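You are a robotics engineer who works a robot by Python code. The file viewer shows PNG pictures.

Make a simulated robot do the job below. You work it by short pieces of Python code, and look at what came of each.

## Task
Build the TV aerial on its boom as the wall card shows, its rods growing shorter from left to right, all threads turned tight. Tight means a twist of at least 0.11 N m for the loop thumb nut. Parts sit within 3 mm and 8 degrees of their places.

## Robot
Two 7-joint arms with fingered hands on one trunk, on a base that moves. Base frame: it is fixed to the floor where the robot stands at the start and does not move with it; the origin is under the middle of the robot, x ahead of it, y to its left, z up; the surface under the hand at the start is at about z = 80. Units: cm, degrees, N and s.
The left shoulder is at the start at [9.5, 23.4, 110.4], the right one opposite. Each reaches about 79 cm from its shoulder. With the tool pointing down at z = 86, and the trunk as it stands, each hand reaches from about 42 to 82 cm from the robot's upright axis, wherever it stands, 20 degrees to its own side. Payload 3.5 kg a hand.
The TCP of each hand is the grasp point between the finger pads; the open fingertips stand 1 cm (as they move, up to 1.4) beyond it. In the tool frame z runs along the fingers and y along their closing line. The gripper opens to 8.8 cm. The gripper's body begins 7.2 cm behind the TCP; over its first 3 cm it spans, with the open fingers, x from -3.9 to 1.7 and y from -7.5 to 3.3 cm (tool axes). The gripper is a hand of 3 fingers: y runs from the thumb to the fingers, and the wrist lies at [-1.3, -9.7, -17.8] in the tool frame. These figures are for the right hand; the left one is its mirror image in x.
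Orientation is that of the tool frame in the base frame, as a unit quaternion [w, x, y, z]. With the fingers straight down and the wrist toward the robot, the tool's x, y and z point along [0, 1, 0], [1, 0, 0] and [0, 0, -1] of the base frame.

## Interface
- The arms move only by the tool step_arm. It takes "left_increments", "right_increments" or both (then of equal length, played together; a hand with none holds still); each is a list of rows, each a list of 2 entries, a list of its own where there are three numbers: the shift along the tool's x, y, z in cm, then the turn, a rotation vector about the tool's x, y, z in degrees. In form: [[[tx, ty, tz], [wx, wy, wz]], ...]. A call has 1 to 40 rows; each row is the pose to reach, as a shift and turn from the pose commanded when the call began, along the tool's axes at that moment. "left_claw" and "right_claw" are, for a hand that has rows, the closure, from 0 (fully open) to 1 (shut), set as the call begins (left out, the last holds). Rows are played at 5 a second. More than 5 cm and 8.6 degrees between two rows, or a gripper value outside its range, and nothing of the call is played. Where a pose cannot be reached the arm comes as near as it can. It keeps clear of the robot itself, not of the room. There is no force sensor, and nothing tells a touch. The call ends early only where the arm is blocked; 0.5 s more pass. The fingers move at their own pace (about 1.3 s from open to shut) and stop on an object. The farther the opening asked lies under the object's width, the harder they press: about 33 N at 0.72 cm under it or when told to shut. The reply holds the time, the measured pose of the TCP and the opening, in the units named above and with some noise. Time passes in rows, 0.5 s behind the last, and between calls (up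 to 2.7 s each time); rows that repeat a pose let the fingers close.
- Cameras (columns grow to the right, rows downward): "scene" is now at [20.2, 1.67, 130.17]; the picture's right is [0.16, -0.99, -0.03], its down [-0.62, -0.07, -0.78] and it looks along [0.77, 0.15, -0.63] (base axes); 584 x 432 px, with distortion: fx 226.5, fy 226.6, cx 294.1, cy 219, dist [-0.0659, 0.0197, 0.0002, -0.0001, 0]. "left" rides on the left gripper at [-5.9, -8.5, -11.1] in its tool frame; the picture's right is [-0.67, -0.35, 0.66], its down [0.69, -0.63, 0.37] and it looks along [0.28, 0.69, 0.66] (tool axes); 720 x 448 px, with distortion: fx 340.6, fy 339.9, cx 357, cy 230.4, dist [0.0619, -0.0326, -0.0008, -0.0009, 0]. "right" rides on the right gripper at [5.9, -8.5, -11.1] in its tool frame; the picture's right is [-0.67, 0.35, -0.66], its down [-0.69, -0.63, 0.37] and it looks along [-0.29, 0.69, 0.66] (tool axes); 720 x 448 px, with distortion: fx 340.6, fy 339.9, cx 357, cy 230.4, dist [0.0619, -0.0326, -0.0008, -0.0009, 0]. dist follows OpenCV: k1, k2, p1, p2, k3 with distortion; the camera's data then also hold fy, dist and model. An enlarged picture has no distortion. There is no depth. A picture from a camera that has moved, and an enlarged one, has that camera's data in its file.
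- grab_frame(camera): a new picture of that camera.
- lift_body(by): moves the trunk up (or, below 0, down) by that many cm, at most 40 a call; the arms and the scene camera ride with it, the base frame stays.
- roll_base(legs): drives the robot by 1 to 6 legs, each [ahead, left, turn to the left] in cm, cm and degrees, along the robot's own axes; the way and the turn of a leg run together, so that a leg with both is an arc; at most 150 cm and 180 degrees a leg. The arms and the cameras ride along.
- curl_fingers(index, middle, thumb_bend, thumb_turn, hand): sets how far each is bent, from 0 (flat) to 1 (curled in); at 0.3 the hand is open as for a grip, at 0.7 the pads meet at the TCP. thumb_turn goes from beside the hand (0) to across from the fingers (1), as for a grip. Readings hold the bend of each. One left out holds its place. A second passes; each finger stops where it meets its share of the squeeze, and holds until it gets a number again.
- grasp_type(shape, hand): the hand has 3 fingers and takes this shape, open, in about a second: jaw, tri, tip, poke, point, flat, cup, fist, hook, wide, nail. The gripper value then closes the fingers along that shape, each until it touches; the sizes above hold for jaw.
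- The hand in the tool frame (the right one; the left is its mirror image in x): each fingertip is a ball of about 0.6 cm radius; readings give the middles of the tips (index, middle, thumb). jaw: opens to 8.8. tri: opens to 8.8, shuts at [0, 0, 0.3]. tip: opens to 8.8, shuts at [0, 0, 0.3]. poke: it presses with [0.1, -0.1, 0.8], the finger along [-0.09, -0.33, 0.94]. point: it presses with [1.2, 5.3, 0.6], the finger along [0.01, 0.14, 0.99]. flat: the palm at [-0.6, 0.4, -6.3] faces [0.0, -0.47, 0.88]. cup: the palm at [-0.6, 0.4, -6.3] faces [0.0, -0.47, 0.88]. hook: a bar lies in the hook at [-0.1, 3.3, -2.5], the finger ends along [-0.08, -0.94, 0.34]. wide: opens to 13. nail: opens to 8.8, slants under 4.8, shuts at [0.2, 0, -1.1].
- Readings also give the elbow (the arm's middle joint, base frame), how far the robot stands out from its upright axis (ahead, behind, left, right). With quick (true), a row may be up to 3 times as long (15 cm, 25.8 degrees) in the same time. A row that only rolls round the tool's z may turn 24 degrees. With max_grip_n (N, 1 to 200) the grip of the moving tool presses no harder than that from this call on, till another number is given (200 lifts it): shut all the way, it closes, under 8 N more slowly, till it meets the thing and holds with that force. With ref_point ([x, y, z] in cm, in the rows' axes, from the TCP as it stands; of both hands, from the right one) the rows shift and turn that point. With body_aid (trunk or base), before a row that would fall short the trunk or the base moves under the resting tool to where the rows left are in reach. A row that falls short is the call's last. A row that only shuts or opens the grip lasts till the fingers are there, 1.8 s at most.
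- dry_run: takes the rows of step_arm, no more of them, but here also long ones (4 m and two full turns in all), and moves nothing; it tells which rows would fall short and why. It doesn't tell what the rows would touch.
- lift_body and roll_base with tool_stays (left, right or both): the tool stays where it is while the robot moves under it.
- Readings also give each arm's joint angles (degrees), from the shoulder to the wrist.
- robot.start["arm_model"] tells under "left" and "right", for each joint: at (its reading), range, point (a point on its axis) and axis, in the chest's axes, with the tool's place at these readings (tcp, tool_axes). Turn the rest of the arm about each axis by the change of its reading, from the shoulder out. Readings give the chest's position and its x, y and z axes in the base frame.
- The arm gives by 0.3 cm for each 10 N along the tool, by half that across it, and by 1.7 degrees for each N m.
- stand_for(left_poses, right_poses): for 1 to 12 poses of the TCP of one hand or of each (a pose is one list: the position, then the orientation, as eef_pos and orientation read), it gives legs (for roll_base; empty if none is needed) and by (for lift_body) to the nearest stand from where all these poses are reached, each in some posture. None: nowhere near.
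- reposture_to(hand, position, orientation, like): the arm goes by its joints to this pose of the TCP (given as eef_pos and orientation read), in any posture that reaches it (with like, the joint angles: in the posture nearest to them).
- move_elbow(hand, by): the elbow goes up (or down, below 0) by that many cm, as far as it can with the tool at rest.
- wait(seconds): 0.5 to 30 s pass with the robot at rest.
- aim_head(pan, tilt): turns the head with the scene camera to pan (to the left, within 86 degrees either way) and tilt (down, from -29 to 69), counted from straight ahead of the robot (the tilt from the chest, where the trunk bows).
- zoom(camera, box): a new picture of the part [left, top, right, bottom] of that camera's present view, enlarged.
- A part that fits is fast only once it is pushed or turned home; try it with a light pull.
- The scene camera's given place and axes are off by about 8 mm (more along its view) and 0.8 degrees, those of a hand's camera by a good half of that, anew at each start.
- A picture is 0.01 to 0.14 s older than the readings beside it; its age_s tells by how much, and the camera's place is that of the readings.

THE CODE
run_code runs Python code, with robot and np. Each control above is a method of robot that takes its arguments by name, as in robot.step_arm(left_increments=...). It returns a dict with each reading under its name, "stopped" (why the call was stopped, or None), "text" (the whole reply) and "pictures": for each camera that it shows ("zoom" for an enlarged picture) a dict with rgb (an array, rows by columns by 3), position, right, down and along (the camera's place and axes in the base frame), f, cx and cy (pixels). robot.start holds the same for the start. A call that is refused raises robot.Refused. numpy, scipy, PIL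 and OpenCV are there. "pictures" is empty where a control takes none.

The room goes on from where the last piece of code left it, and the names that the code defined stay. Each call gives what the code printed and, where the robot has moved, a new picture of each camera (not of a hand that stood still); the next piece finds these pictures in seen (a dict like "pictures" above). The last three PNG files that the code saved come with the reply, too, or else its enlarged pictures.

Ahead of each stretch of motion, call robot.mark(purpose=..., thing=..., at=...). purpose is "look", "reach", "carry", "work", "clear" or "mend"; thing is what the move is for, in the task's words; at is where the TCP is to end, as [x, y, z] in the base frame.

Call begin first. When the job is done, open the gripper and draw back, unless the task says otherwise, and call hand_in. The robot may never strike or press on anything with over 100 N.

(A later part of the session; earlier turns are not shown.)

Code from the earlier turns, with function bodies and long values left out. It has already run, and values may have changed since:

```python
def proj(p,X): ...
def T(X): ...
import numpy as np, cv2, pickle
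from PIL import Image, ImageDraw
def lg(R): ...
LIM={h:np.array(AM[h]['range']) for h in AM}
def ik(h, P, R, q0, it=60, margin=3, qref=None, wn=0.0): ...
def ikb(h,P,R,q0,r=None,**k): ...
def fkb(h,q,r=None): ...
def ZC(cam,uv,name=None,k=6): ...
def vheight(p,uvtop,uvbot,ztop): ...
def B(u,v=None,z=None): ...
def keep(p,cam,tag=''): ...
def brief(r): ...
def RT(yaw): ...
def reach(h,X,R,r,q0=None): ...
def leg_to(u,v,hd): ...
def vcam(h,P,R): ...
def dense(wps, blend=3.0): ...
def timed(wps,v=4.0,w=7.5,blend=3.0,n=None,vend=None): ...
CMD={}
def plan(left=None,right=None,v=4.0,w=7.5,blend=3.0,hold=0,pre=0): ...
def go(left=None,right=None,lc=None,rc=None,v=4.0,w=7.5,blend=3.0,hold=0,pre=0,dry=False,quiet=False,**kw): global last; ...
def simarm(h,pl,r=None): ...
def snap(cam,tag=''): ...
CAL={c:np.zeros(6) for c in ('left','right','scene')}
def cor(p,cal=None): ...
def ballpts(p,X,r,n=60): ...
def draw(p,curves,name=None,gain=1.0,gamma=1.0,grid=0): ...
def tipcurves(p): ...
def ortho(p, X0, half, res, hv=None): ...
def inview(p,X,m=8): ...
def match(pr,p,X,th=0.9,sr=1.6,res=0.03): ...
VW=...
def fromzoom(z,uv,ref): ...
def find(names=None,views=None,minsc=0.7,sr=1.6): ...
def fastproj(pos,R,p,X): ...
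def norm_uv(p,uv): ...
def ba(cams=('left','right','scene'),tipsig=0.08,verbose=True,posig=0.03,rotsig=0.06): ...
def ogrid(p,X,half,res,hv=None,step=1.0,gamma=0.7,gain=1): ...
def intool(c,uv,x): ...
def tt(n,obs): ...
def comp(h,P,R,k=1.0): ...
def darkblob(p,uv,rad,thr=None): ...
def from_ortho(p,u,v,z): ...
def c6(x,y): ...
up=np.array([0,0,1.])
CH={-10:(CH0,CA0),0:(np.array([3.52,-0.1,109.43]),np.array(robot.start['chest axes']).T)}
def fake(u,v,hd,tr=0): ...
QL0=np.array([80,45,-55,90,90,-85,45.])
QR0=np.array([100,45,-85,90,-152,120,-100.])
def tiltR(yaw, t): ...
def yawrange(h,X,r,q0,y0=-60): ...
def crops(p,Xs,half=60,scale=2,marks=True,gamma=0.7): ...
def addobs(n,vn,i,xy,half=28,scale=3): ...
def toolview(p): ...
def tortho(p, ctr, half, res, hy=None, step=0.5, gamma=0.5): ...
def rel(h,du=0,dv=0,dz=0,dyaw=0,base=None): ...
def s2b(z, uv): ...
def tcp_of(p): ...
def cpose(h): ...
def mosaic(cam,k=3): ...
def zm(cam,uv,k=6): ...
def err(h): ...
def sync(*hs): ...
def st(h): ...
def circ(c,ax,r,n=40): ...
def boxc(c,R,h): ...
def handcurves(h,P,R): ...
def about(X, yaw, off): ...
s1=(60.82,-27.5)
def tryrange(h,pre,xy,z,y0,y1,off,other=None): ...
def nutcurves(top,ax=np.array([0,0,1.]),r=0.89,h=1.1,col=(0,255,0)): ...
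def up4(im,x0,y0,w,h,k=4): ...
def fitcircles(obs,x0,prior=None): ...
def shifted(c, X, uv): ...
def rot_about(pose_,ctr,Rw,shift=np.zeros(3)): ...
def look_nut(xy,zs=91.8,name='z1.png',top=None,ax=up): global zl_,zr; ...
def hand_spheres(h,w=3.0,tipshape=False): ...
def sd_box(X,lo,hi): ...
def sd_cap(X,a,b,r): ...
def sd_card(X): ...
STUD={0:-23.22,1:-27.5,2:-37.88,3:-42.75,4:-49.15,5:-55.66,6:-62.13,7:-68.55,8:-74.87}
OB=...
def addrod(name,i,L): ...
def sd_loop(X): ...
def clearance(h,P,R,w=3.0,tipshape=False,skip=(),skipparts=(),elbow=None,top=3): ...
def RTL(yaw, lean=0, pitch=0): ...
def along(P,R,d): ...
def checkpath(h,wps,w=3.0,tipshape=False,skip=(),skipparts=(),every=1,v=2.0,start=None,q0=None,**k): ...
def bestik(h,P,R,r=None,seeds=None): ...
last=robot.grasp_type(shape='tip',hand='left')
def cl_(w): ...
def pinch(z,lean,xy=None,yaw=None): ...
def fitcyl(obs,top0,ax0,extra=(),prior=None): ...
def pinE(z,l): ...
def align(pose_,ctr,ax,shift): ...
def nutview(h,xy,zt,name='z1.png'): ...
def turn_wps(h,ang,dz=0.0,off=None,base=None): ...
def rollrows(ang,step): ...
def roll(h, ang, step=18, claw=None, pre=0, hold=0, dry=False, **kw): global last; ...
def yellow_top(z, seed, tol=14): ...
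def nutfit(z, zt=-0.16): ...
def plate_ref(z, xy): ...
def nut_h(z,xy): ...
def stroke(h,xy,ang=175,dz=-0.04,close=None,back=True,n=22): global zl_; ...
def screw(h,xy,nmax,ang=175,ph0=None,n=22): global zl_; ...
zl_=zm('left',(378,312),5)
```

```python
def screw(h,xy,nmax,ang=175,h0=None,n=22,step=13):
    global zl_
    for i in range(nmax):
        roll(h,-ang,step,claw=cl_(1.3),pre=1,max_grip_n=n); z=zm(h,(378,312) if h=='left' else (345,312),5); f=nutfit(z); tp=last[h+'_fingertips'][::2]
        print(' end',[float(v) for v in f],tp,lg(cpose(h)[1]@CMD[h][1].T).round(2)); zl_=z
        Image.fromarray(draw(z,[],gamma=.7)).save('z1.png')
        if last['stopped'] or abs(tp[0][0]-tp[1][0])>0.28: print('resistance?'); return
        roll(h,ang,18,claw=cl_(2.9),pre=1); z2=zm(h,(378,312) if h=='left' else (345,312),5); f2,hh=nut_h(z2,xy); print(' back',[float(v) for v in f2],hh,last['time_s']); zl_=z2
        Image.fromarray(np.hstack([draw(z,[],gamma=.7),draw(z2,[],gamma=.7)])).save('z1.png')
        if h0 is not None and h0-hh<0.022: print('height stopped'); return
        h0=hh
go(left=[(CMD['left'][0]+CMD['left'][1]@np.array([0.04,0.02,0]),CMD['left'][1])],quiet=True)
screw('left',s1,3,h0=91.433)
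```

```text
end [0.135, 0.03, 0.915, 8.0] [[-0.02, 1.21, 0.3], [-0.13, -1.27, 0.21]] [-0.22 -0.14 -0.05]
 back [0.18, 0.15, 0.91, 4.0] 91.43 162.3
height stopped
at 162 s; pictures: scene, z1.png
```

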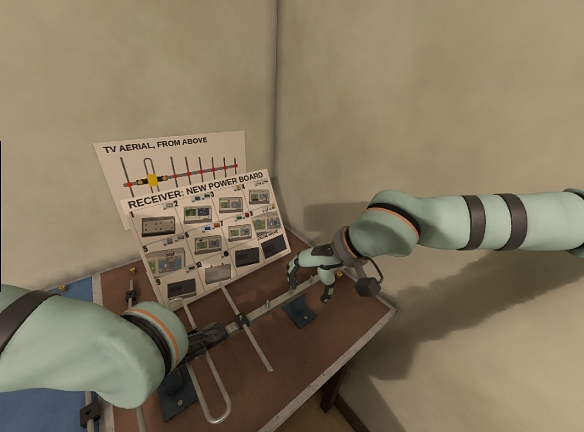

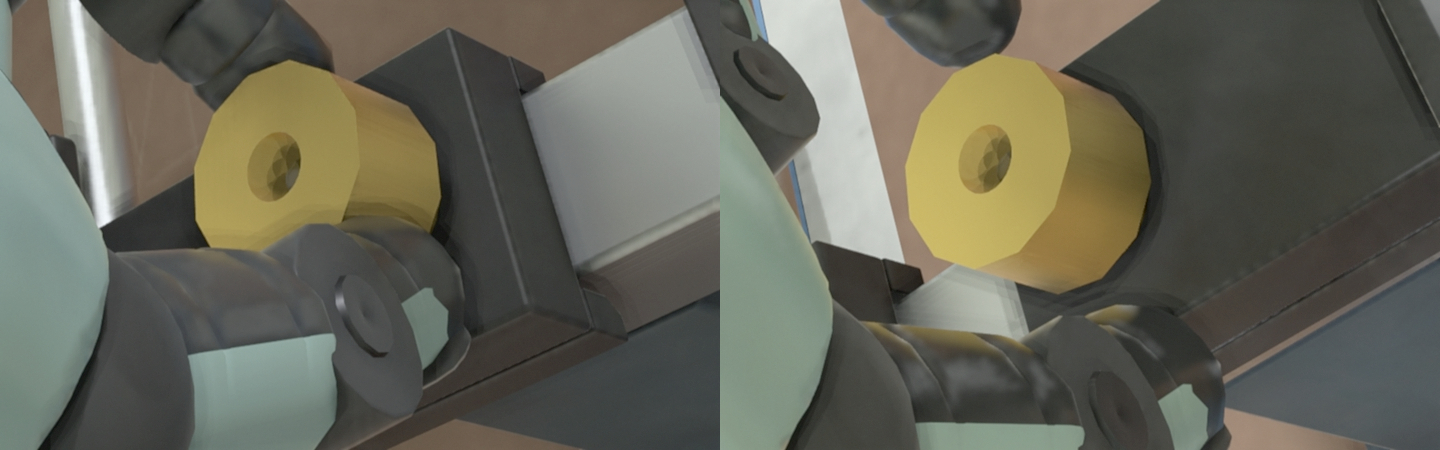

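```python
def probe(h,steps,n=25,first=True):
    ims=[]
    for i,a in enumerate(steps):
        roll(h,-a,8,claw=1.0 if (first and i==0) else None,pre=1 if (first and i==0) else 0,max_grip_n=n)
        z=zm(h,(378,312) if h=='left' else (345,312),5); f=nutfit(z)
        print(a,[float(v) for v in f],last[h+'_fingertips'][::2],last[h+'_gripper_width'],lg(cpose(h)[1]@CMD[h][1].T).round(2)); ims.append(draw(z,[],gamma=.7)[:,130:560])
    Image.fromarray(np.hstack(ims)).save('z1.png')
probe('left',[10,10,10])
```

```text
10 [0.135, 0.16, 0.91, 2.0] [[0.05, 1.05, 0.32], [-0.22, -1.09, 0.21]] 1.16 [ 0.08 -0.35  0.16]
10 [0.165, 0.135, 0.91, 3.0] [[0.05, 1.05, 0.32], [-0.1, -1.11, 0.13]] 1.12 [ 0.1  -0.12  0.25]
10 [0.165, 0.14, 0.915, 4.0] [[0.05, 1.05, 0.32], [-0.1, -1.11, 0.13]] 1.13 [-0.02 -0.07  0.12]
at 166 s; pictures: scene, left, z1.png
```

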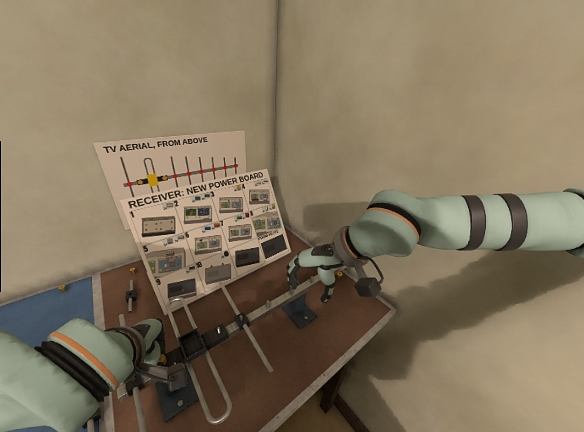

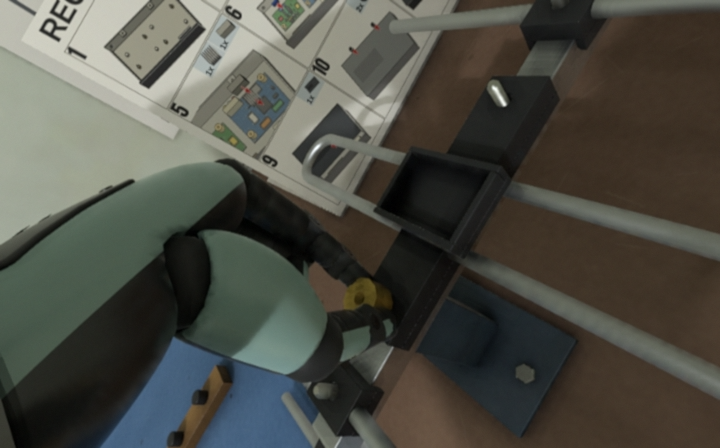

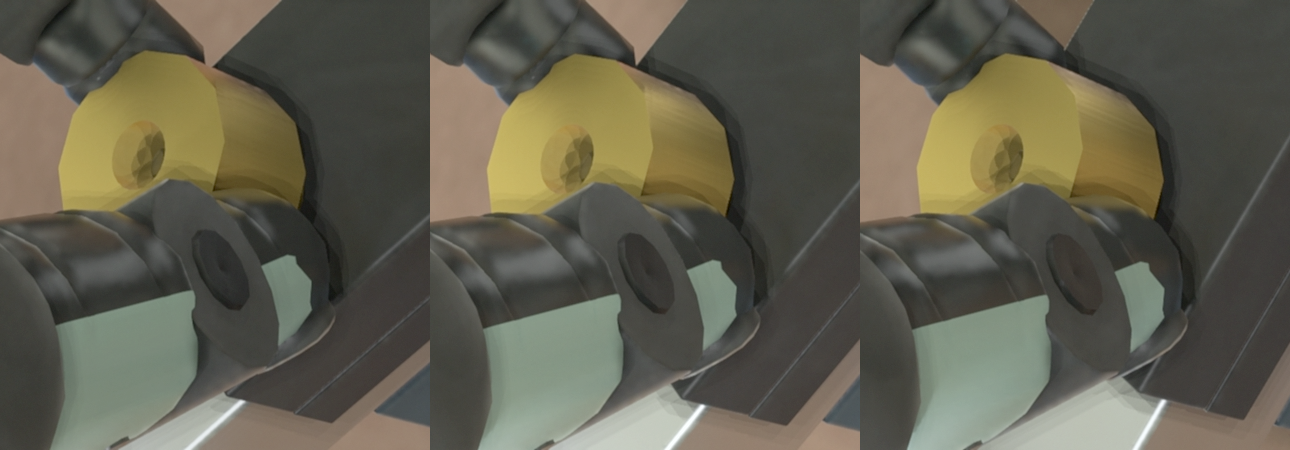

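```python
probe('left',[50,50,45],first=False)
```

```text
50 [0.185, 0.105, 0.91, 4.0] [[0.05, 1.05, 0.32], [-0.08, -1.08, 0.12]] 1.08 [ 0.09 -0.2  -0.09]
50 [0.17, -0.05, 0.91, 6.0] [[-0.14, 1.03, 0.3], [-0.06, -1.18, 0.22]] 1.04 [0.19 0.17 0.1 ]
45 [0.11, -0.035, 0.905, 5.0] [[-0.14, 1.03, 0.3], [-0.06, -1.18, 0.22]] 1.04 [-0.32  0.13 -0.01]
at 172 s; pictures: scene, left, z1.png
```

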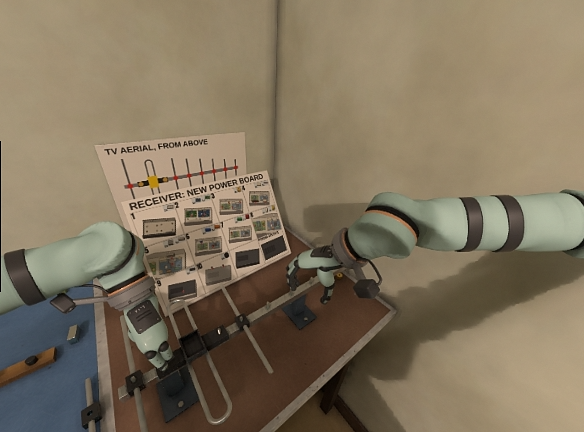

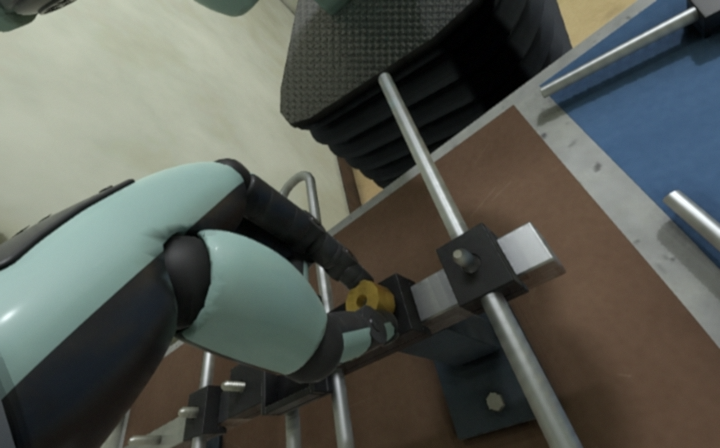

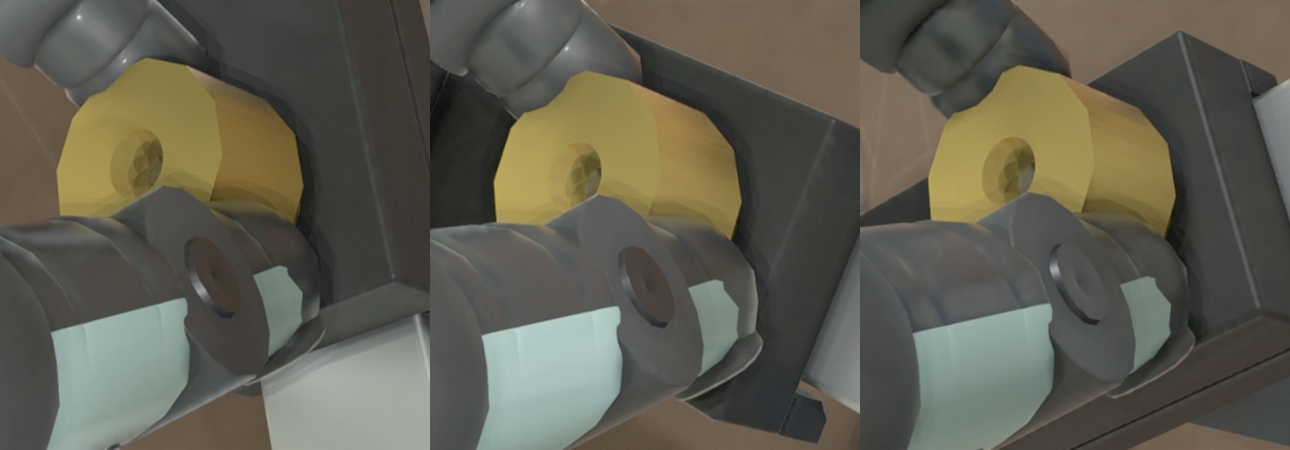

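```python
def screw2(h,xy,nmax,ang=175,n=25,step=13,tol=6):
    global zl_
    uv=(378,312) if h=='left' else (345,312)
    for i in range(nmax):
        roll(h,ang,18,claw=cl_(2.9),pre=1); z2=zm(h,uv,5); f2,hh=nut_h(z2,xy); print(' back',[float(v) for v in f2],hh,last['time_s'])
        roll(h,-ang,step,claw=1.0,pre=1,max_grip_n=n); z=zm(h,uv,5); f=nutfit(z); tp=last[h+'_fingertips'][::2]
        dph=(f[3]-f2[3]+15)%30-15
        print(' end',[float(v) for v in f],dph,tp,lg(cpose(h)[1]@CMD[h][1].T).round(2)); zl_=z
        Image.fromarray(np.hstack([draw(z2,[],gamma=.7),draw(z,[],gamma=.7)])).save('z1.png')
        if last['stopped'] or abs(tp[0][0]-tp[1][0])>0.35 or abs(dph)>tol: print('resistance?'); return
screw2('left',s1,3)
```

```text
back [0.055, 0.145, 0.9, 2.0] 92.203 176.2
 end [-0.04, -0.02, 0.89, 1.0] -1 [[0.0, 1.08, 0.34], [-0.16, -1.06, 0.19]] [-0.58  0.44  0.32]
 back [0.11, 0.2, 0.91, 26.0] 92.002 185.1
 end [0.065, 0.055, 0.9, 2.0] 6 [[-0.02, 1.03, 0.3], [-0.1, -1.12, 0.22]] [-0.46  0.39  0.33]
 back [0.1, 0.035, 0.905, 27.0] 91.288 193.7
 end [-0.285, 0.065, 0.89, 21.0] -6 [[-0.07, 0.93, 0.27], [-0.32, -1.09, 0.2]] [-0.4   0.35 -0.34]
at 199 s; pictures: scene, z1.png
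```

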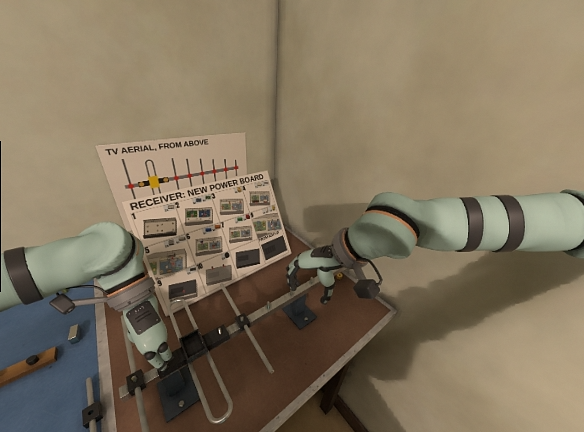

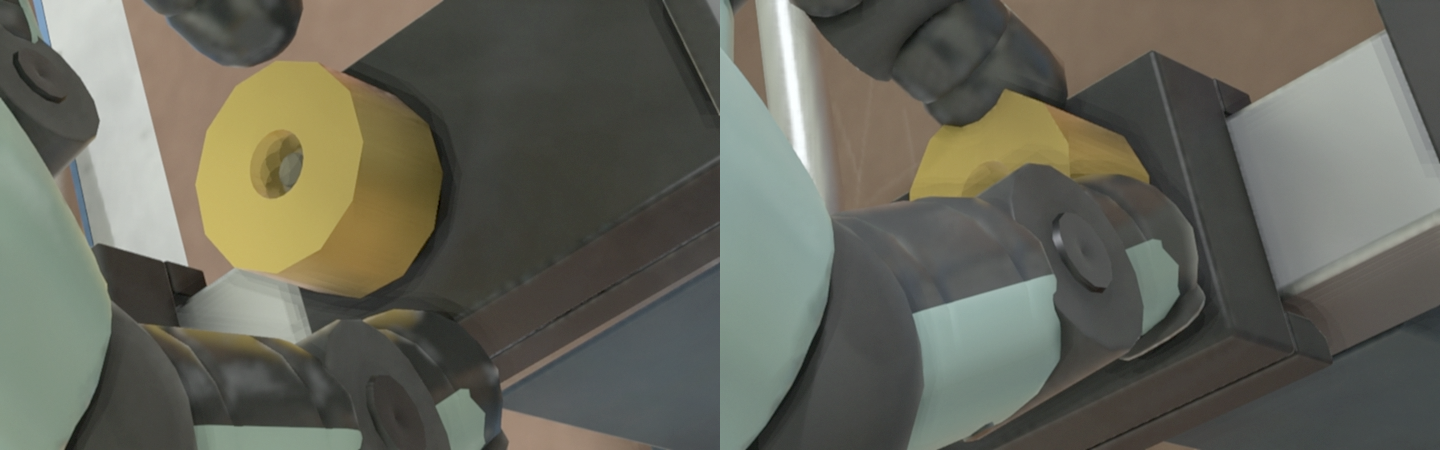

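```python
roll('left',100,18,claw=cl_(2.9),pre=1); z=zm('left',(378,312),5); print(nutfit(z)); draw(z,[],'z2.png',gamma=.7)
zs=zm('scene',proj(cor(VW['SE']),B(*s1,90.5))/3,9); draw(zs,[],'z3.png',gamma=.6)
probe('left',[8,10,10])
```

```text
(np.float64(0.035), np.float64(0.05), np.float64(0.895), 21)
8 [0.21, 0.045, 0.9, 13.0] [[-0.12, 1.07, 0.29], [-0.22, -1.11, 0.23]] 1.12 [ 0.19 -0.01  0.22]
10 [-0.345, 0.305, 0.93, 7.0] [[-0.12, 1.07, 0.29], [-0.42, -0.97, 0.19]] 1.08 [-0.   -0.14  0.13]
10 [-0.32, 0.345, 0.93, 27.0] [[-0.12, 1.07, 0.29], [-0.52, -0.94, 0.13]] 1.09 [-0.04  0.02  0.31]
at 205 s; pictures: scene, left, z2.png, z3.png, z1.png
```

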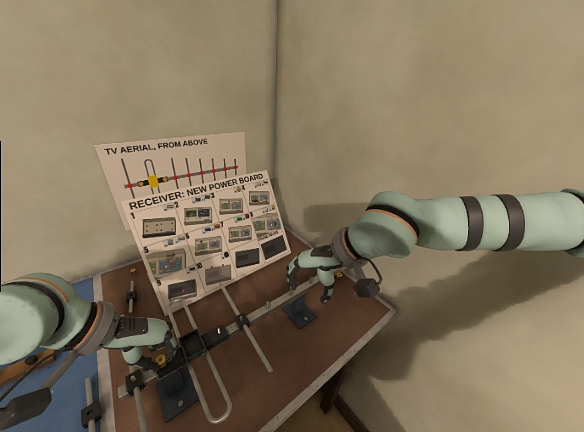

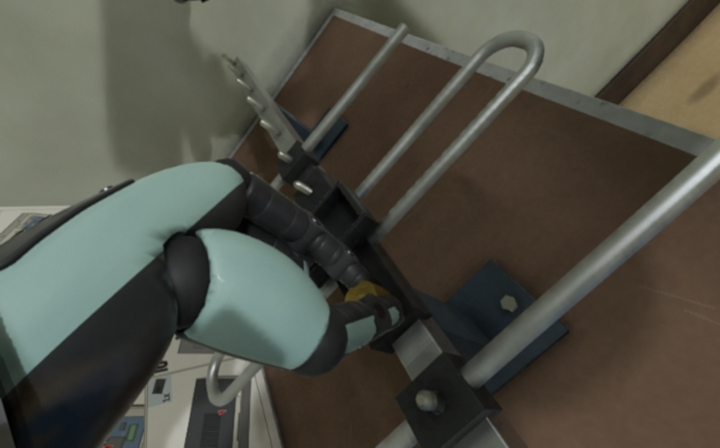

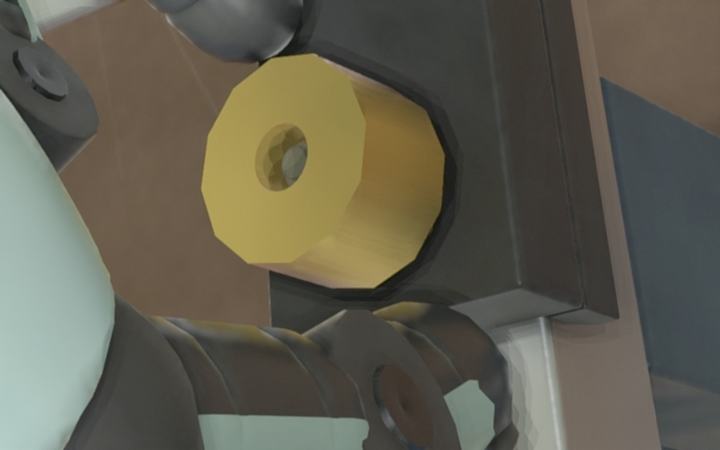

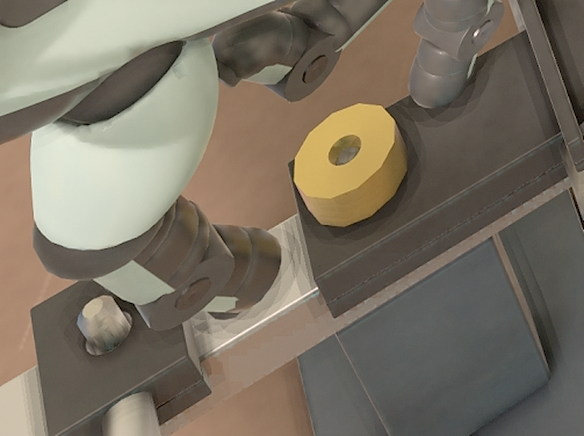

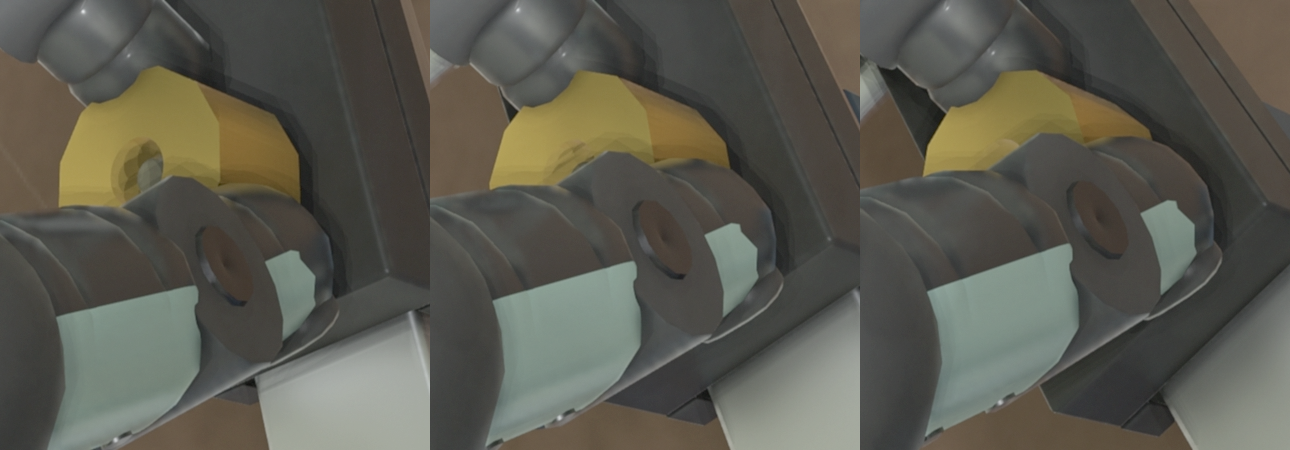

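```python
def probe2(h,steps,xy,n=25):
    ims=[]
    for a in steps:
        roll(h,-a,8,max_grip_n=n); zs=zm('scene',proj(cor(VW['SE']),B(*xy,90.8))/3,9)
        print(a,last[h+'_fingertips'][::2],last[h+'_gripper_width'],last[h+'_bend'],lg(cpose(h)[1]@CMD[h][1].T).round(2),T(cpose(h)[0]-CMD[h][0])); ims.append(ogrid(cor(zs),B(xy[0]-.12,xy[1]-.08,91.3),2,0.01,step=10))
    return ims
ims=[ogrid(cor(zs),B(s1[0]-.12,s1[1]-.08,91.3),2,0.01,step=10)]
zs_=zm('scene',proj(cor(VW['SE']),B(*s1,90.8))/3,9); ims.append(ogrid(cor(zs_),B(s1[0]-.12,s1[1]-.08,91.3),2,0.01,step=10))
ims+=probe2('left',[10,12],s1)
Image.fromarray(np.hstack(ims)).save('z1.png')
```

```text
10 [[-0.12, 1.07, 0.29], [-0.48, -0.9, 0.14]] 1.07 [0.66, 1.0, 0.65, 0.99] [-0.24  0.01  0.22] [-0.17  0.03 -0.27]
12 [[-0.15, 0.48, 0.14], [-0.79, 0.02, -0.18]] 0.73 [0.71, 1.0, 0.69, 0.99] [-0.13  0.09 -0.27] [-0.55 -0.02 -0.31]
at 207 s; pictures: scene, left, z1.png
```

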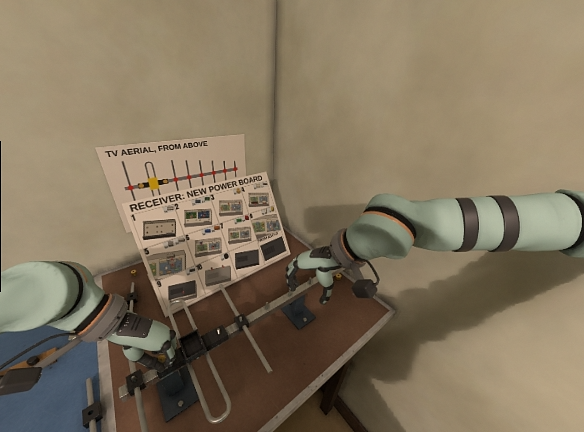

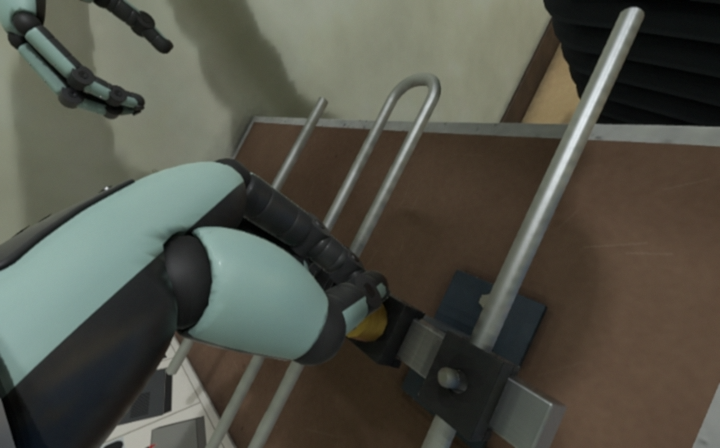

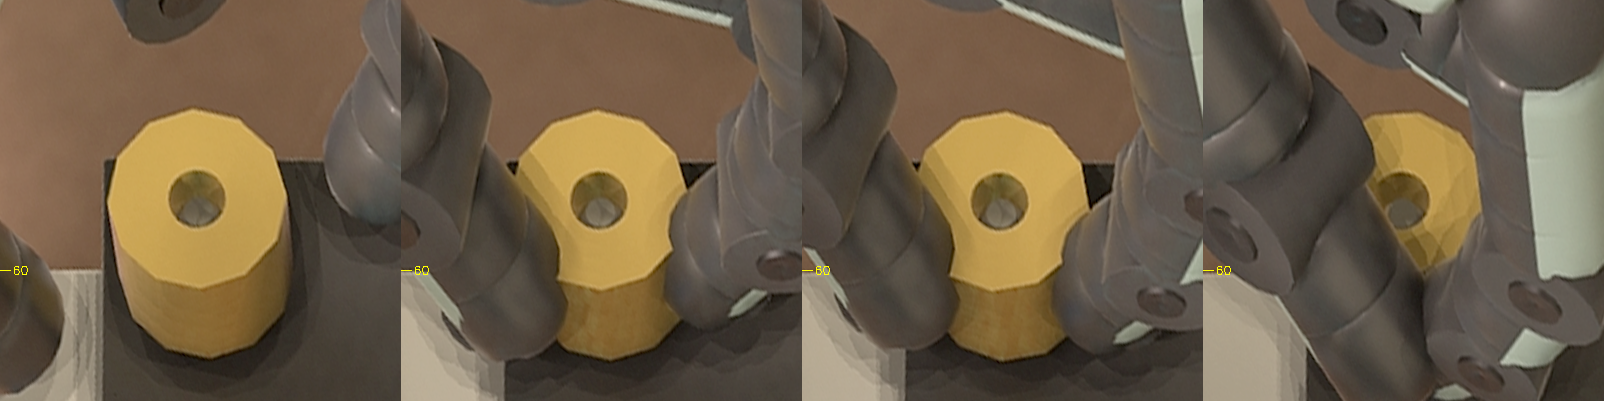

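```python
print(OB); print(CAL); print(STUD); print(list(VW.keys()))
from PIL import Image
pl_=robot.grab_frame(camera='left')['pictures']['left']; Image.fromarray(pl_['rgb']).save('z1.png')
ps_=robot.grab_frame(camera='scene')['pictures']['scene']; Image.fromarray(ps_['rgb']).resize((1168,864)).save('z2.png')
pr_=robot.grab_frame(camera='right')['pictures']['right']; Image.fromarray(pr_['rgb']).save('z3.png')
```

```text
{'table': <function <lambda> at 0x7fa0fbb98cc0>, 'boom': <function <lambda> at 0x7fa0fbb98fe0>, 'postL': <function <lambda> at 0x7fa0fbb98e00>, 'footL': <function <lambda> at 0x7fa0fbb98d60>, 'boltL': <function <lambda> at 0x7fa0fbb98f40>, 'postR': <function <lambda> at 0x7fa0fbb98ea0>, 'footR': <function <lambda> at 0x7fa0fbb99080>, 'card': <function sd_card at 0x7fa0fbb98ae0>, 'cardbase': <function <lambda> at 0x7fa0fbb993a0>, 'backwall': <function <lambda> at 0x7fa0fbb991c0>, 'rightwall': <function <lambda> at 0x7fa0fc4c5080>, 'studs': <function <lambda> at 0x7fa0fbb99300>, 'rod1': <function addrod.<locals>.<lambda> at 0x7fa0fbb99440>, 'rodd': <function addrod.<locals>.<lambda> at 0x7fa0fbb99e40>, 'loop': <function sd_loop at 0x7fa0fbb99c60>, 'lid': <function <lambda> at 0x7fa0fbb9b4c0>, 'capA': <function <lambda> at 0x7fa0fbb9df80>, 'rodc': <function <lambda> at 0x7fa0fbb9e020>, 'wood': <function <lambda> at 0x7fa0fbb9e0c0>, 'chassis': <function <lambda> at 0x7fa0fbb9dee0>, 'conn': <function <lambda> at 0x7fa0fbb9de40>, 'rodb': <function <lambda> at 0x7fa0fbb9dc60>, 'misc': <function <lambda> at 0x7fa0fbb9dd00>}
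{'left': array([-0.09, -0.2 ,  0.67, -0.47,  0.35, -0.65]), 'right': array([-0.24, -0.11, -0.2 ,  0.2 , -0.27,  0.17]), 'scene': array([ 0.61, -0.43, -0.04,  0.19, -0.43, -0.03])}
{0: -23.22, 1: -27.5, 2: -37.88, 3: -42.75, 4: -49.15, 5: -55.66, 6: -62.13, 7: -68.55, 8: -74.87}
['R0', 'RL', 'RA', 'RB', 'L0', 'LL', 'LA', 'LB', 'S0', 'S1', 'SL', 'SA', 'SC', 'RC', 'LC', 'RD', 'LD', 'RE', 'LE', 'SE', 'Rb1', 'Rb2', 'zs1', 'a1', 'LF', 'LG', 'RH', 'LI', 'RJ']
at 207 s; pictures: z1.png, z2.png, z3.png
```

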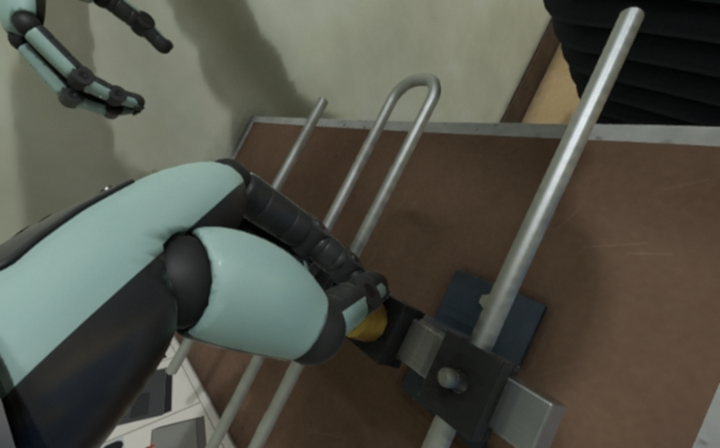

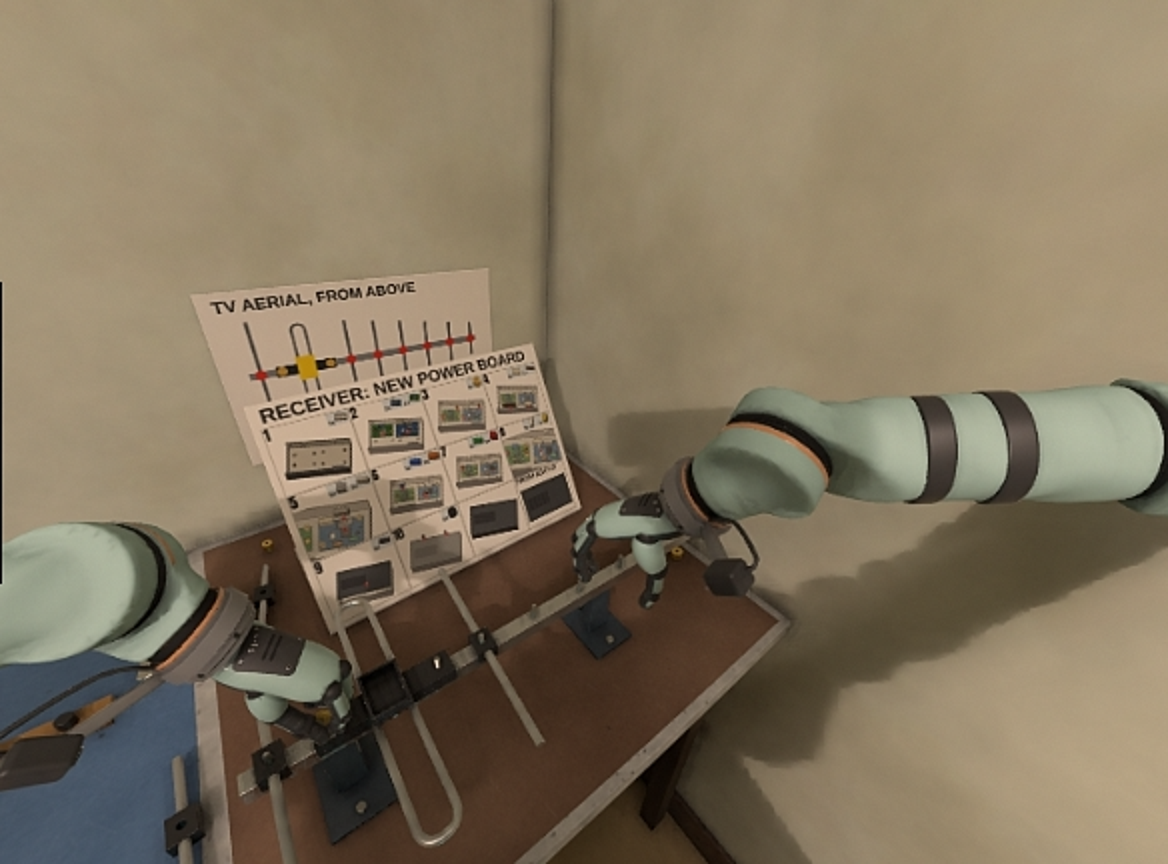

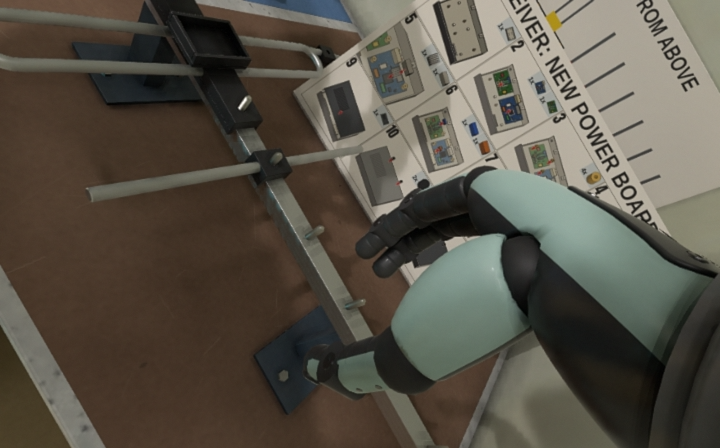

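```python
NB=np.array([62.88,-77.4,81.0])
res={}
for h in ('left','right'):
    out=[]
    for yaw in range(-150,-49,10):
        for lean in (0,5,10,15,20,25,30,35):
            for pitch in (-10,0,10):
                R=RTL(yaw,lean,pitch); P=B(NB[0],NB[1],80.95)-R@np.array([0,-0.1,0.3])
                c=clearance(h,P,R,2.9,True,skip=('table',))
                out.append((c[0][0],yaw,lean,pitch,c))
    res[h]=out
    for lean in (0,5,10,15,20,25,30,35):
        b=sorted([o for o in out if o[2]==lean],reverse=True)[:2]
        for x in b: print(h,x)
```

```text
left (0.06, -130, 0, 10, [(0.06, 'boom', 'palm'), (0.1, 'rightwall', 'middle'), (1.37, 'studs', 'palm')])
left (-0.07, -140, 0, 10, [(-0.07, 'boom', 'palm'), (0.39, 'rightwall', 'middle'), (1.38, 'studs', 'palm')])
left (0.53, -100, 5, 0, [(0.53, 'boom', 'palm'), (0.62, 'rightwall', 'middle'), (1.21, 'studs', 'camera')])
left (0.47, -110, 5, 0, [(0.47, 'boom', 'palm'), (0.49, 'rightwall', 'middle'), (1.11, 'studs', 'camera')])
left (0.99, -100, 10, -10, [(0.99, 'boom', 'palm'), (1.13, 'studs', 'camera'), (1.21, 'rightwall', 'middle')])
left (0.9, -110, 10, -10, [(0.9, 'boom', 'index'), (0.99, 'rightwall', 'middle'), (1.63, 'studs', 'camera')])
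left (1.16, -100, 15, -10, [(1.16, 'rightwall', 'middle'), (1.21, 'studs', 'camera'), (1.53, 'boom', 'index')])
left (1.07, -90, 15, -10, [(1.07, 'studs', 'camera'), (1.19, 'rightwall', 'index'), (1.49, 'boom', 'thenar')])
left (1.1, -100, 20, -10, [(1.1, 'rightwall', 'middle'), (1.55, 'studs', 'camera'), (2.08, 'boom', 'index')])
left (0.98, -90, 20, -10, [(0.98, 'studs', 'camera'), (1.19, 'rightwall', 'index'), (1.99, 'boom', 'thenar')])
left (1.16, -90, 25, -10, [(1.16, 'studs', 'camera'), (1.19, 'rightwall', 'index'), (2.25, 'boom', 'camera')])
left (1.08, -70, 25, 0, [(1.08, 'rightwall', 'index'), (1.43, 'boom', 'thenar'), (1.98, 'studs', 'camera')])
left (1.26, -60, 30, 0, [(1.26, 'boom', 'thenar'), (1.36, 'studs', 'wrist'), (1.59, 'rightwall', 'index')])
left (1.2, -50, 30, 10, [(1.2, 'boom', 'thenar'), (1.5, 'rightwall', 'index'), (2.61, 'studs', 'wrist')])
left (1.59, -50, 35, 10, [(1.59, 'boom', 'thenar'), (1.63, 'rightwall', 'index'), (2.65, 'studs', 'wrist')])
left (1.58, -60, 35, 0, [(1.58, 'studs', 'wrist'), (1.71, 'rightwall', 'index'), (1.72, 'boom', 'thenar')])
right (-0.6, -130, 0, 10, [(-0.6, 'boom', 'palm'), (-0.58, 'studs', 'palm'), (0.29, 'rightwall', 'index')])
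right (-0.72, -140, 0, 10, [(-0.72, 'boom', 'palm'), (-0.47, 'studs', 'palm'), (0.62, 'rightwall', 'index')])
right (-0.17, -100, 5, 10, [(-0.17, 'boom', 'thenar'), (-0.14, 'rightwall', 'index'), (-0.13, 'studs', 'palm')])
right (-0.21, -120, 5, 10, [(-0.21, 'rightwall', 'index'), (-0.17, 'boom', 'palm'), (0.12, 'studs', 'palm')])
right (0.2, -100, 10, 0, [(0.2, 'boom', 'palm'), (0.42, 'studs', 'palm'), (0.46, 'rightwall', 'index')])
right (0.2, -110, 10, -10, [(0.2, 'boom', 'palm'), (0.95, 'rightwall', 'index'), (0.95, 'studs', 'palm')])
right (0.85, -110, 15, -10, [(0.85, 'rightwall', 'index'), (0.88, 'boom', 'palm'), (1.73, 'studs', 'palm')])
right (0.82, -120, 15, -10, [(0.82, 'rightwall', 'index'), (0.84, 'boom', 'palm'), (2.06, 'studs', 'palm')])
right (1.19, -90, 20, -10, [(1.19, 'rightwall', 'index'), (1.28, 'boom', 'palm'), (1.36, 'studs', 'flange')])
right (0.93, -100, 20, -10, [(0.93, 'rightwall', 'index'), (1.48, 'boom', 'palm'), (2.14, 'studs', 'palm')])
right (1.19, -90, 25, -10, [(1.19, 'rightwall', 'index'), (1.77, 'boom', 'thenar'), (2.15, 'studs', 'flange')])
right (0.96, -80, 25, 0, [(0.96, 'rightwall', 'middle'), (1.36, 'boom', 'thenar'), (2.07, 'studs', 'palm')])
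right (1.49, -80, 30, -10, [(1.49, 'boom', 'flange'), (1.6, 'studs', 'wrist'), (1.63, 'rightwall', 'index')])
right (1.27, -70, 30, 0, [(1.27, 'boom', 'thenar'), (1.27, 'rightwall', 'middle'), (2.02, 'studs', 'flange')])
right (1.67, -80, 35, -10, [(1.67, 'rightwall', 'index'), (2.05, 'boom', 'thenar'), (2.25, 'studs', 'wrist')])
right (1.38, -70, 35, 0, [(1.38, 'rightwall', 'middle'), (1.76, 'boom', 'thenar'), (2.6, 'studs', 'flange')])
at 207 s; pictures: none, as the robot has not moved
```

```python
print(CH); print(QR0,QL0)
def simpath(h,wps,r,q0,start,w=2.9,tipshape=True,skip=(),skipparts=(),v=2.0,verbose=True):
    q=np.array(q0,float); worst={}; short=0; mm=999
    for i,(P,R) in enumerate(timed([start]+list(wps),v,5,blend=1.0)):
        q,a,b=ikb(h,P,R,q,r=r); e=T(fkb(h,q,r)[2][3]); short=max(short,a+b); mm=min(mm,np.minimum(q-LIM[h][:,0],LIM[h][:,1]-q).min())
        for d,o,n in clearance(h,P,R,w,tipshape,skip,skipparts,elbow=e,top=6):
            if d<worst.get(o,(3,))[0]: worst[o]=(d,n,i)
    if verbose: print(h,'short %.1f margin %.0f'%(short,mm),'q',q.round(0).tolist(),'elb',e.round(0),sorted([(v[0],k,v[1],v[2]) for k,v in worst.items()]))
    return q
q0=np.array(last['right_joint angles'])
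# first step at the present stand: turn the hand to yaw -60 above the boom
for hov in [(50,-55,101),(54,-58,101)]:
    qa=simpath('right',[(B(*hov),RT(-60))],last,q0,CMD['right'])
for stand in [(22,-21,-4.4,0),(24,-21,-4.4,0),(23,-22,0,0),(23,-24,5,0),(21,-26,5,0),(22,-28,10,0),(16,-21,-4.4,-10)]:
    r=fake(*stand); P0,R0,_=fkb('right',qa,r)
    for yaw,lean in ((-70,30),(-75,28)):
        R=RTL(yaw,lean); P=B(NB[0],NB[1],80.9)-R@np.array([0,-0.1,0.3])
        print(stand,yaw,lean,T(P0).round(0)); simpath('right',[(P+B(4,3,15),R),(P+B(3,1.5,5),R),(P,R)],r,qa,(P0,R0),skip=('table',))
```

```text
{-10: (array([ 8.34, -0.09, 98.27]), array([[ 0.93,  0.  ,  0.37],
       [-0.  ,  1.  ,  0.  ],
       [-0.37, -0.  ,  0.93]])), 0: (array([  3.52,  -0.1 , 109.43]), array([[ 0.98,  0.  ,  0.21],
       [ 0.  ,  1.  ,  0.  ],
       [-0.21, -0.  ,  0.98]]))}
[ 100.   45.  -85.   90. -152.  120. -100.] [ 80.  45. -55.  90.  90. -85.  45.]
right short 0.0 margin 7 q [133.0, 73.0, -106.0, 133.0, -133.0, 108.0, -91.0] elb [ 27. -69. 128.] []
right short 0.1 margin 7 q [131.0, 72.0, -108.0, 124.0, -133.0, 103.0, -97.0] elb [ 28. -69. 127.] []
(22, -21, -4.4, 0) -70 30 [ 61. -59. 100.]
right short 0.0 margin 22 q [104.0, 53.0, -122.0, 76.0, -133.0, 94.0, -118.0] elb [ 44. -68. 114.] [(1.27, 'rightwall', 'middle', 18), (1.28, 'boom', 'thenar', 18), (2.02, 'studs', 'flange', 18)]
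(22, -21, -4.4, 0) -75 28 [ 61. -59. 100.]
right short 0.0 margin 22 q [103.0, 52.0, -121.0, 74.0, -131.0, 95.0, -116.0] elb [ 44. -68. 114.] [(1.1, 'rightwall', 'middle', 18), (1.38, 'boom', 'thenar', 18), (2.33, 'studs', 'palm', 18)]
(24, -21, -4.4, 0) -70 30 [ 63. -59. 100.]
right short 0.0 margin 21 q [105.0, 56.0, -123.0, 82.0, -135.0, 94.0, -115.0] elb [ 45. -69. 115.] [(1.27, 'rightwall', 'middle', 18), (1.28, 'boom', 'thenar', 18), (2.02, 'studs', 'flange', 18)]
(24, -21, -4.4, 0) -75 28 [ 63. -59. 100.]
right short 0.0 margin 21 q [104.0, 56.0, -122.0, 80.0, -133.0, 96.0, -113.0] elb [ 45. -69. 115.] [(1.1, 'rightwall', 'middle', 18), (1.38, 'boom', 'thenar', 18), (2.33, 'studs', 'palm', 18)]
(23, -22, 0, 0) -70 30 [ 64. -56. 100.]
right short 0.0 margin 21 q [105.0, 61.0, -124.0, 86.0, -135.0, 95.0, -113.0] elb [ 45. -70. 116.] [(1.27, 'rightwall', 'middle', 19), (1.28, 'boom', 'thenar', 19), (2.02, 'studs', 'flange', 19)]
(23, -22, 0, 0) -75 28 [ 64. -56. 100.]
right short 0.0 margin 21 q [104.0, 61.0, -123.0, 84.0, -134.0, 96.0, -111.0] elb [ 45. -70. 115.] [(1.1, 'rightwall', 'middle', 19), (1.38, 'boom', 'thenar', 19), (2.33, 'studs', 'palm', 19)]
(23, -24, 5, 0) -70 30 [ 67. -55. 100.]
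right short 0.0 margin 18 q [105.0, 68.0, -126.0, 93.0, -137.0, 97.0, -108.0] elb [ 47. -72. 116.] [(1.27, 'rightwall', 'middle', 20), (1.28, 'boom', 'thenar', 20), (2.02, 'studs', 'flange', 20)]
(23, -24, 5, 0) -75 28 [ 67. -55. 100.]
right short 0.0 margin 19 q [105.0, 68.0, -125.0, 92.0, -135.0, 98.0, -106.0] elb [ 47. -72. 116.] [(1.1, 'rightwall', 'middle', 20), (1.38, 'boom', 'thenar', 20), (2.33, 'studs', 'palm', 20)]
(21, -26, 5, 0) -70 30 [ 65. -57. 100.]
right short 0.0 margin 20 q [105.0, 64.0, -125.0, 90.0, -135.0, 98.0, -109.0] elb [ 46. -73. 116.] [(1.27, 'rightwall', 'middle', 19), (1.28, 'boom', 'thenar', 19), (2.02, 'studs', 'flange', 19)]
(21, -26, 5, 0) -75 28 [ 65. -57. 100.]
right short 0.0 margin 20 q [105.0, 64.0, -124.0, 89.0, -133.0, 99.0, -107.0] elb [ 46. -73. 116.] [(1.1, 'rightwall', 'middle', 19), (1.38, 'boom', 'thenar', 19), (2.33, 'studs', 'palm', 19)]
(22, -28, 10, 0) -70 30 [ 69. -55. 100.]
right short 0.0 margin 17 q [106.0, 71.0, -127.0, 100.0, -138.0, 100.0, -104.0] elb [ 48. -75. 117.] [(1.27, 'rightwall', 'middle', 20), (1.28, 'boom', 'thenar', 20), (2.02, 'studs', 'flange', 20)]
(22, -28, 10, 0) -75 28 [ 69. -55. 100.]
right short 0.0 margin 18 q [106.0, 72.0, -126.0, 98.0, -136.0, 101.0, -101.0] elb [ 48. -75. 117.] [(1.1, 'rightwall', 'middle', 20), (1.38, 'boom', 'thenar', 20), (2.33, 'studs', 'palm', 20)]
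(16, -21, -4.4, -10) -70 30 [ 57. -59.  82.]
right short 0.0 margin 19 q [128.0, 59.0, -123.0, 80.0, -133.0, 106.0, -131.0] elb [ 41. -69. 109.] [(-1.68, 'boom', 'index', 1), (-1.31, 'studs', 'palm', 1), (0.16, 'footR', 'indextip', 0), (0.52, 'postR', 'thumbtip', 3), (1.27, 'rightwall', 'middle', 21)]
(16, -21, -4.4, -10) -75 28 [ 57. -59.  82.]
right short 0.0 margin 20 q [127.0, 59.0, -123.0, 77.0, -131.0, 108.0, -129.0] elb [ 41. -69. 109.] [(-1.71, 'boom', 'index', 1), (-1.27, 'studs', 'palm', 1), (0.16, 'footR', 'indextip', 0), (0.48, 'postR', 'thumbtip', 3), (1.1, 'rightwall', 'middle', 21)]
at 207 s; pictures: none, as the robot has not moved
```

```python
robot.mark(purpose='clear',thing='loop thumb nut',at=[float(x) for x in B(60,0,103)])
PL,RL_=CMD['left']
checkpath('left',[(PL+up*6,RL_),(B(60,0,103),RT(-70))],w=2.9,tipshape=True)
go(left=[(PL+up*0.05,RL_)],lc=cl_(2.9),hold=1,quiet=True)
print(last['left_fingertips'],last['left_gripper_width'])
zA=zm('left',(378,312),5); Image.fromarray(draw(zA,[],gamma=.7)).save('z1.png'); print(nutfit(zA))
```

```text
left end q [105. 128. -85. 131. 147. -68. -13.] elbow [ 35.  27. 119.] [(1.06, 'loop', 'indextip', 0), (1.17, 'studs', 'thumbtip', 0), (1.68, 'rod1', 'thumbtip', 0), (2.18, 'boom', 'indextip', 0)]
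[[-0.01, 2.09, 0.31], [0.8, -0.21, -4.02], [0.05, -2.24, 0.32]] 3.11
(np.float64(0.13), np.float64(-0.02), np.float64(0.9), 14)
at 209 s; pictures: scene, left, z1.png
```

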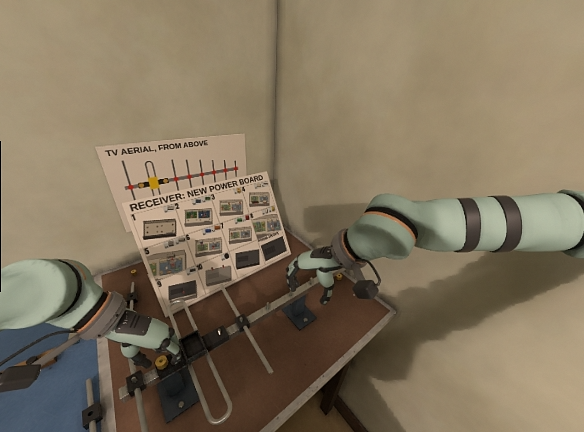

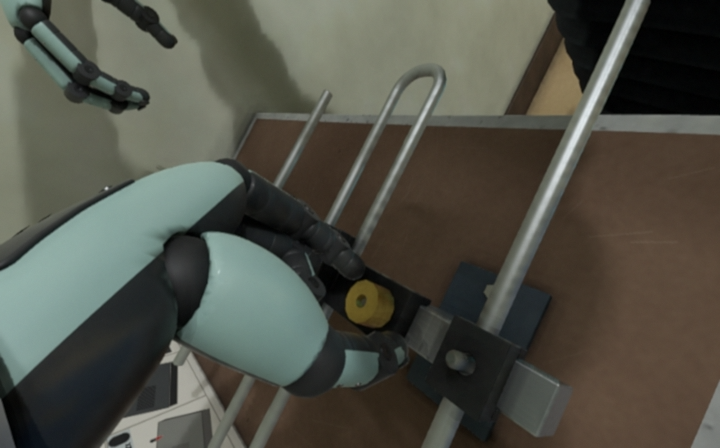

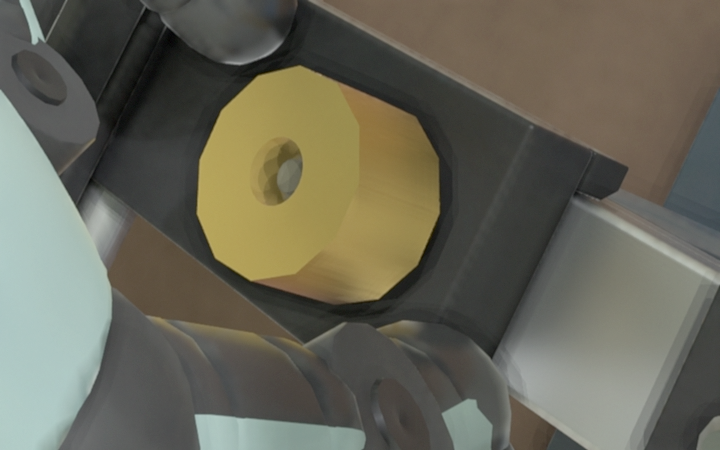

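```python
PL,RL_=CMD['left']
Lp=[(PL+up*6,RL_),(B(62,-3,103),RT(-75))]
checkpath('left',Lp,w=2.9,tipshape=True)
go(left=Lp,right=[(B(51,-55,101),RT(-55))])
robot.mark(purpose='reach',thing='second loop thumb nut',at=[float(x) for x in B(62.9,-77.4,81.2)])
last=robot.grasp_type(shape='tip',hand='right'); brief(last)
print(leg_to(23,-21,-4.4))
```

```text
left end q [106. 120. -85. 127. 147. -67. -14.] elbow [ 40.  26. 120.] [(1.07, 'loop', 'indextip', 0), (1.18, 'studs', 'thumbtip', 0), (1.7, 'rod1', 'thumbtip', 0), (2.21, 'boom', 'indextip', 0)]
t=212.7 stop=None
 left: T=[ 62.18  -2.92 102.88] rot=[ -0.1   0.2 -74.9] w=3.02 q=[108, 121, -86, 128, 147, -69, -12] elb=[ 40.  27. 119.]
 right: T=[ 50.84 -54.9  101.15] rot=[  0.1   0.1 -55.2] w=4.84 q=[133, 74, -105, 134, -133, 106, -95] elb=[ 27. -69. 127.]
 base T=[ 15.59 -20.87] hd=-4.4 chest=[ 18.96 -21.63 109.61] cx=[0.9755, -0.0758, -0.2064] travel=[-17.5, 27.9] out=[49.4, 26.3, 59.6, 49.5]
  err left [ 0.18  0.08 -0.12] [0.05 0.25 0.13]
  err right [-0.16  0.1   0.15] [ 0.1   0.05 -0.2 ]
t=213.6 stop=None
 left: T=[ 62.19  -2.93 102.87] rot=[ -0.2   0.1 -74.9] w=3.02 q=[108, 121, -86, 128, 147, -69, -12] elb=[ 40.  27. 119.]
 right: T=[ 50.84 -54.9  101.16] rot=[  0.1   0.1 -55.3] w=7.67 q=[133, 74, -105, 134, -133, 106, -95] elb=[ 27. -69. 127.]
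 base T=[ 15.6  -20.87] hd=-4.4 chest=[ 18.96 -21.62 109.61] cx=[0.9755, -0.0759, -0.2064] travel=[-17.5, 27.9] out=[49.7, 26.3, 59.6, 49.4]
[7.023124330863217, 2.334082076567532, 0.0]
at 214 s; pictures: scene, right, left
```

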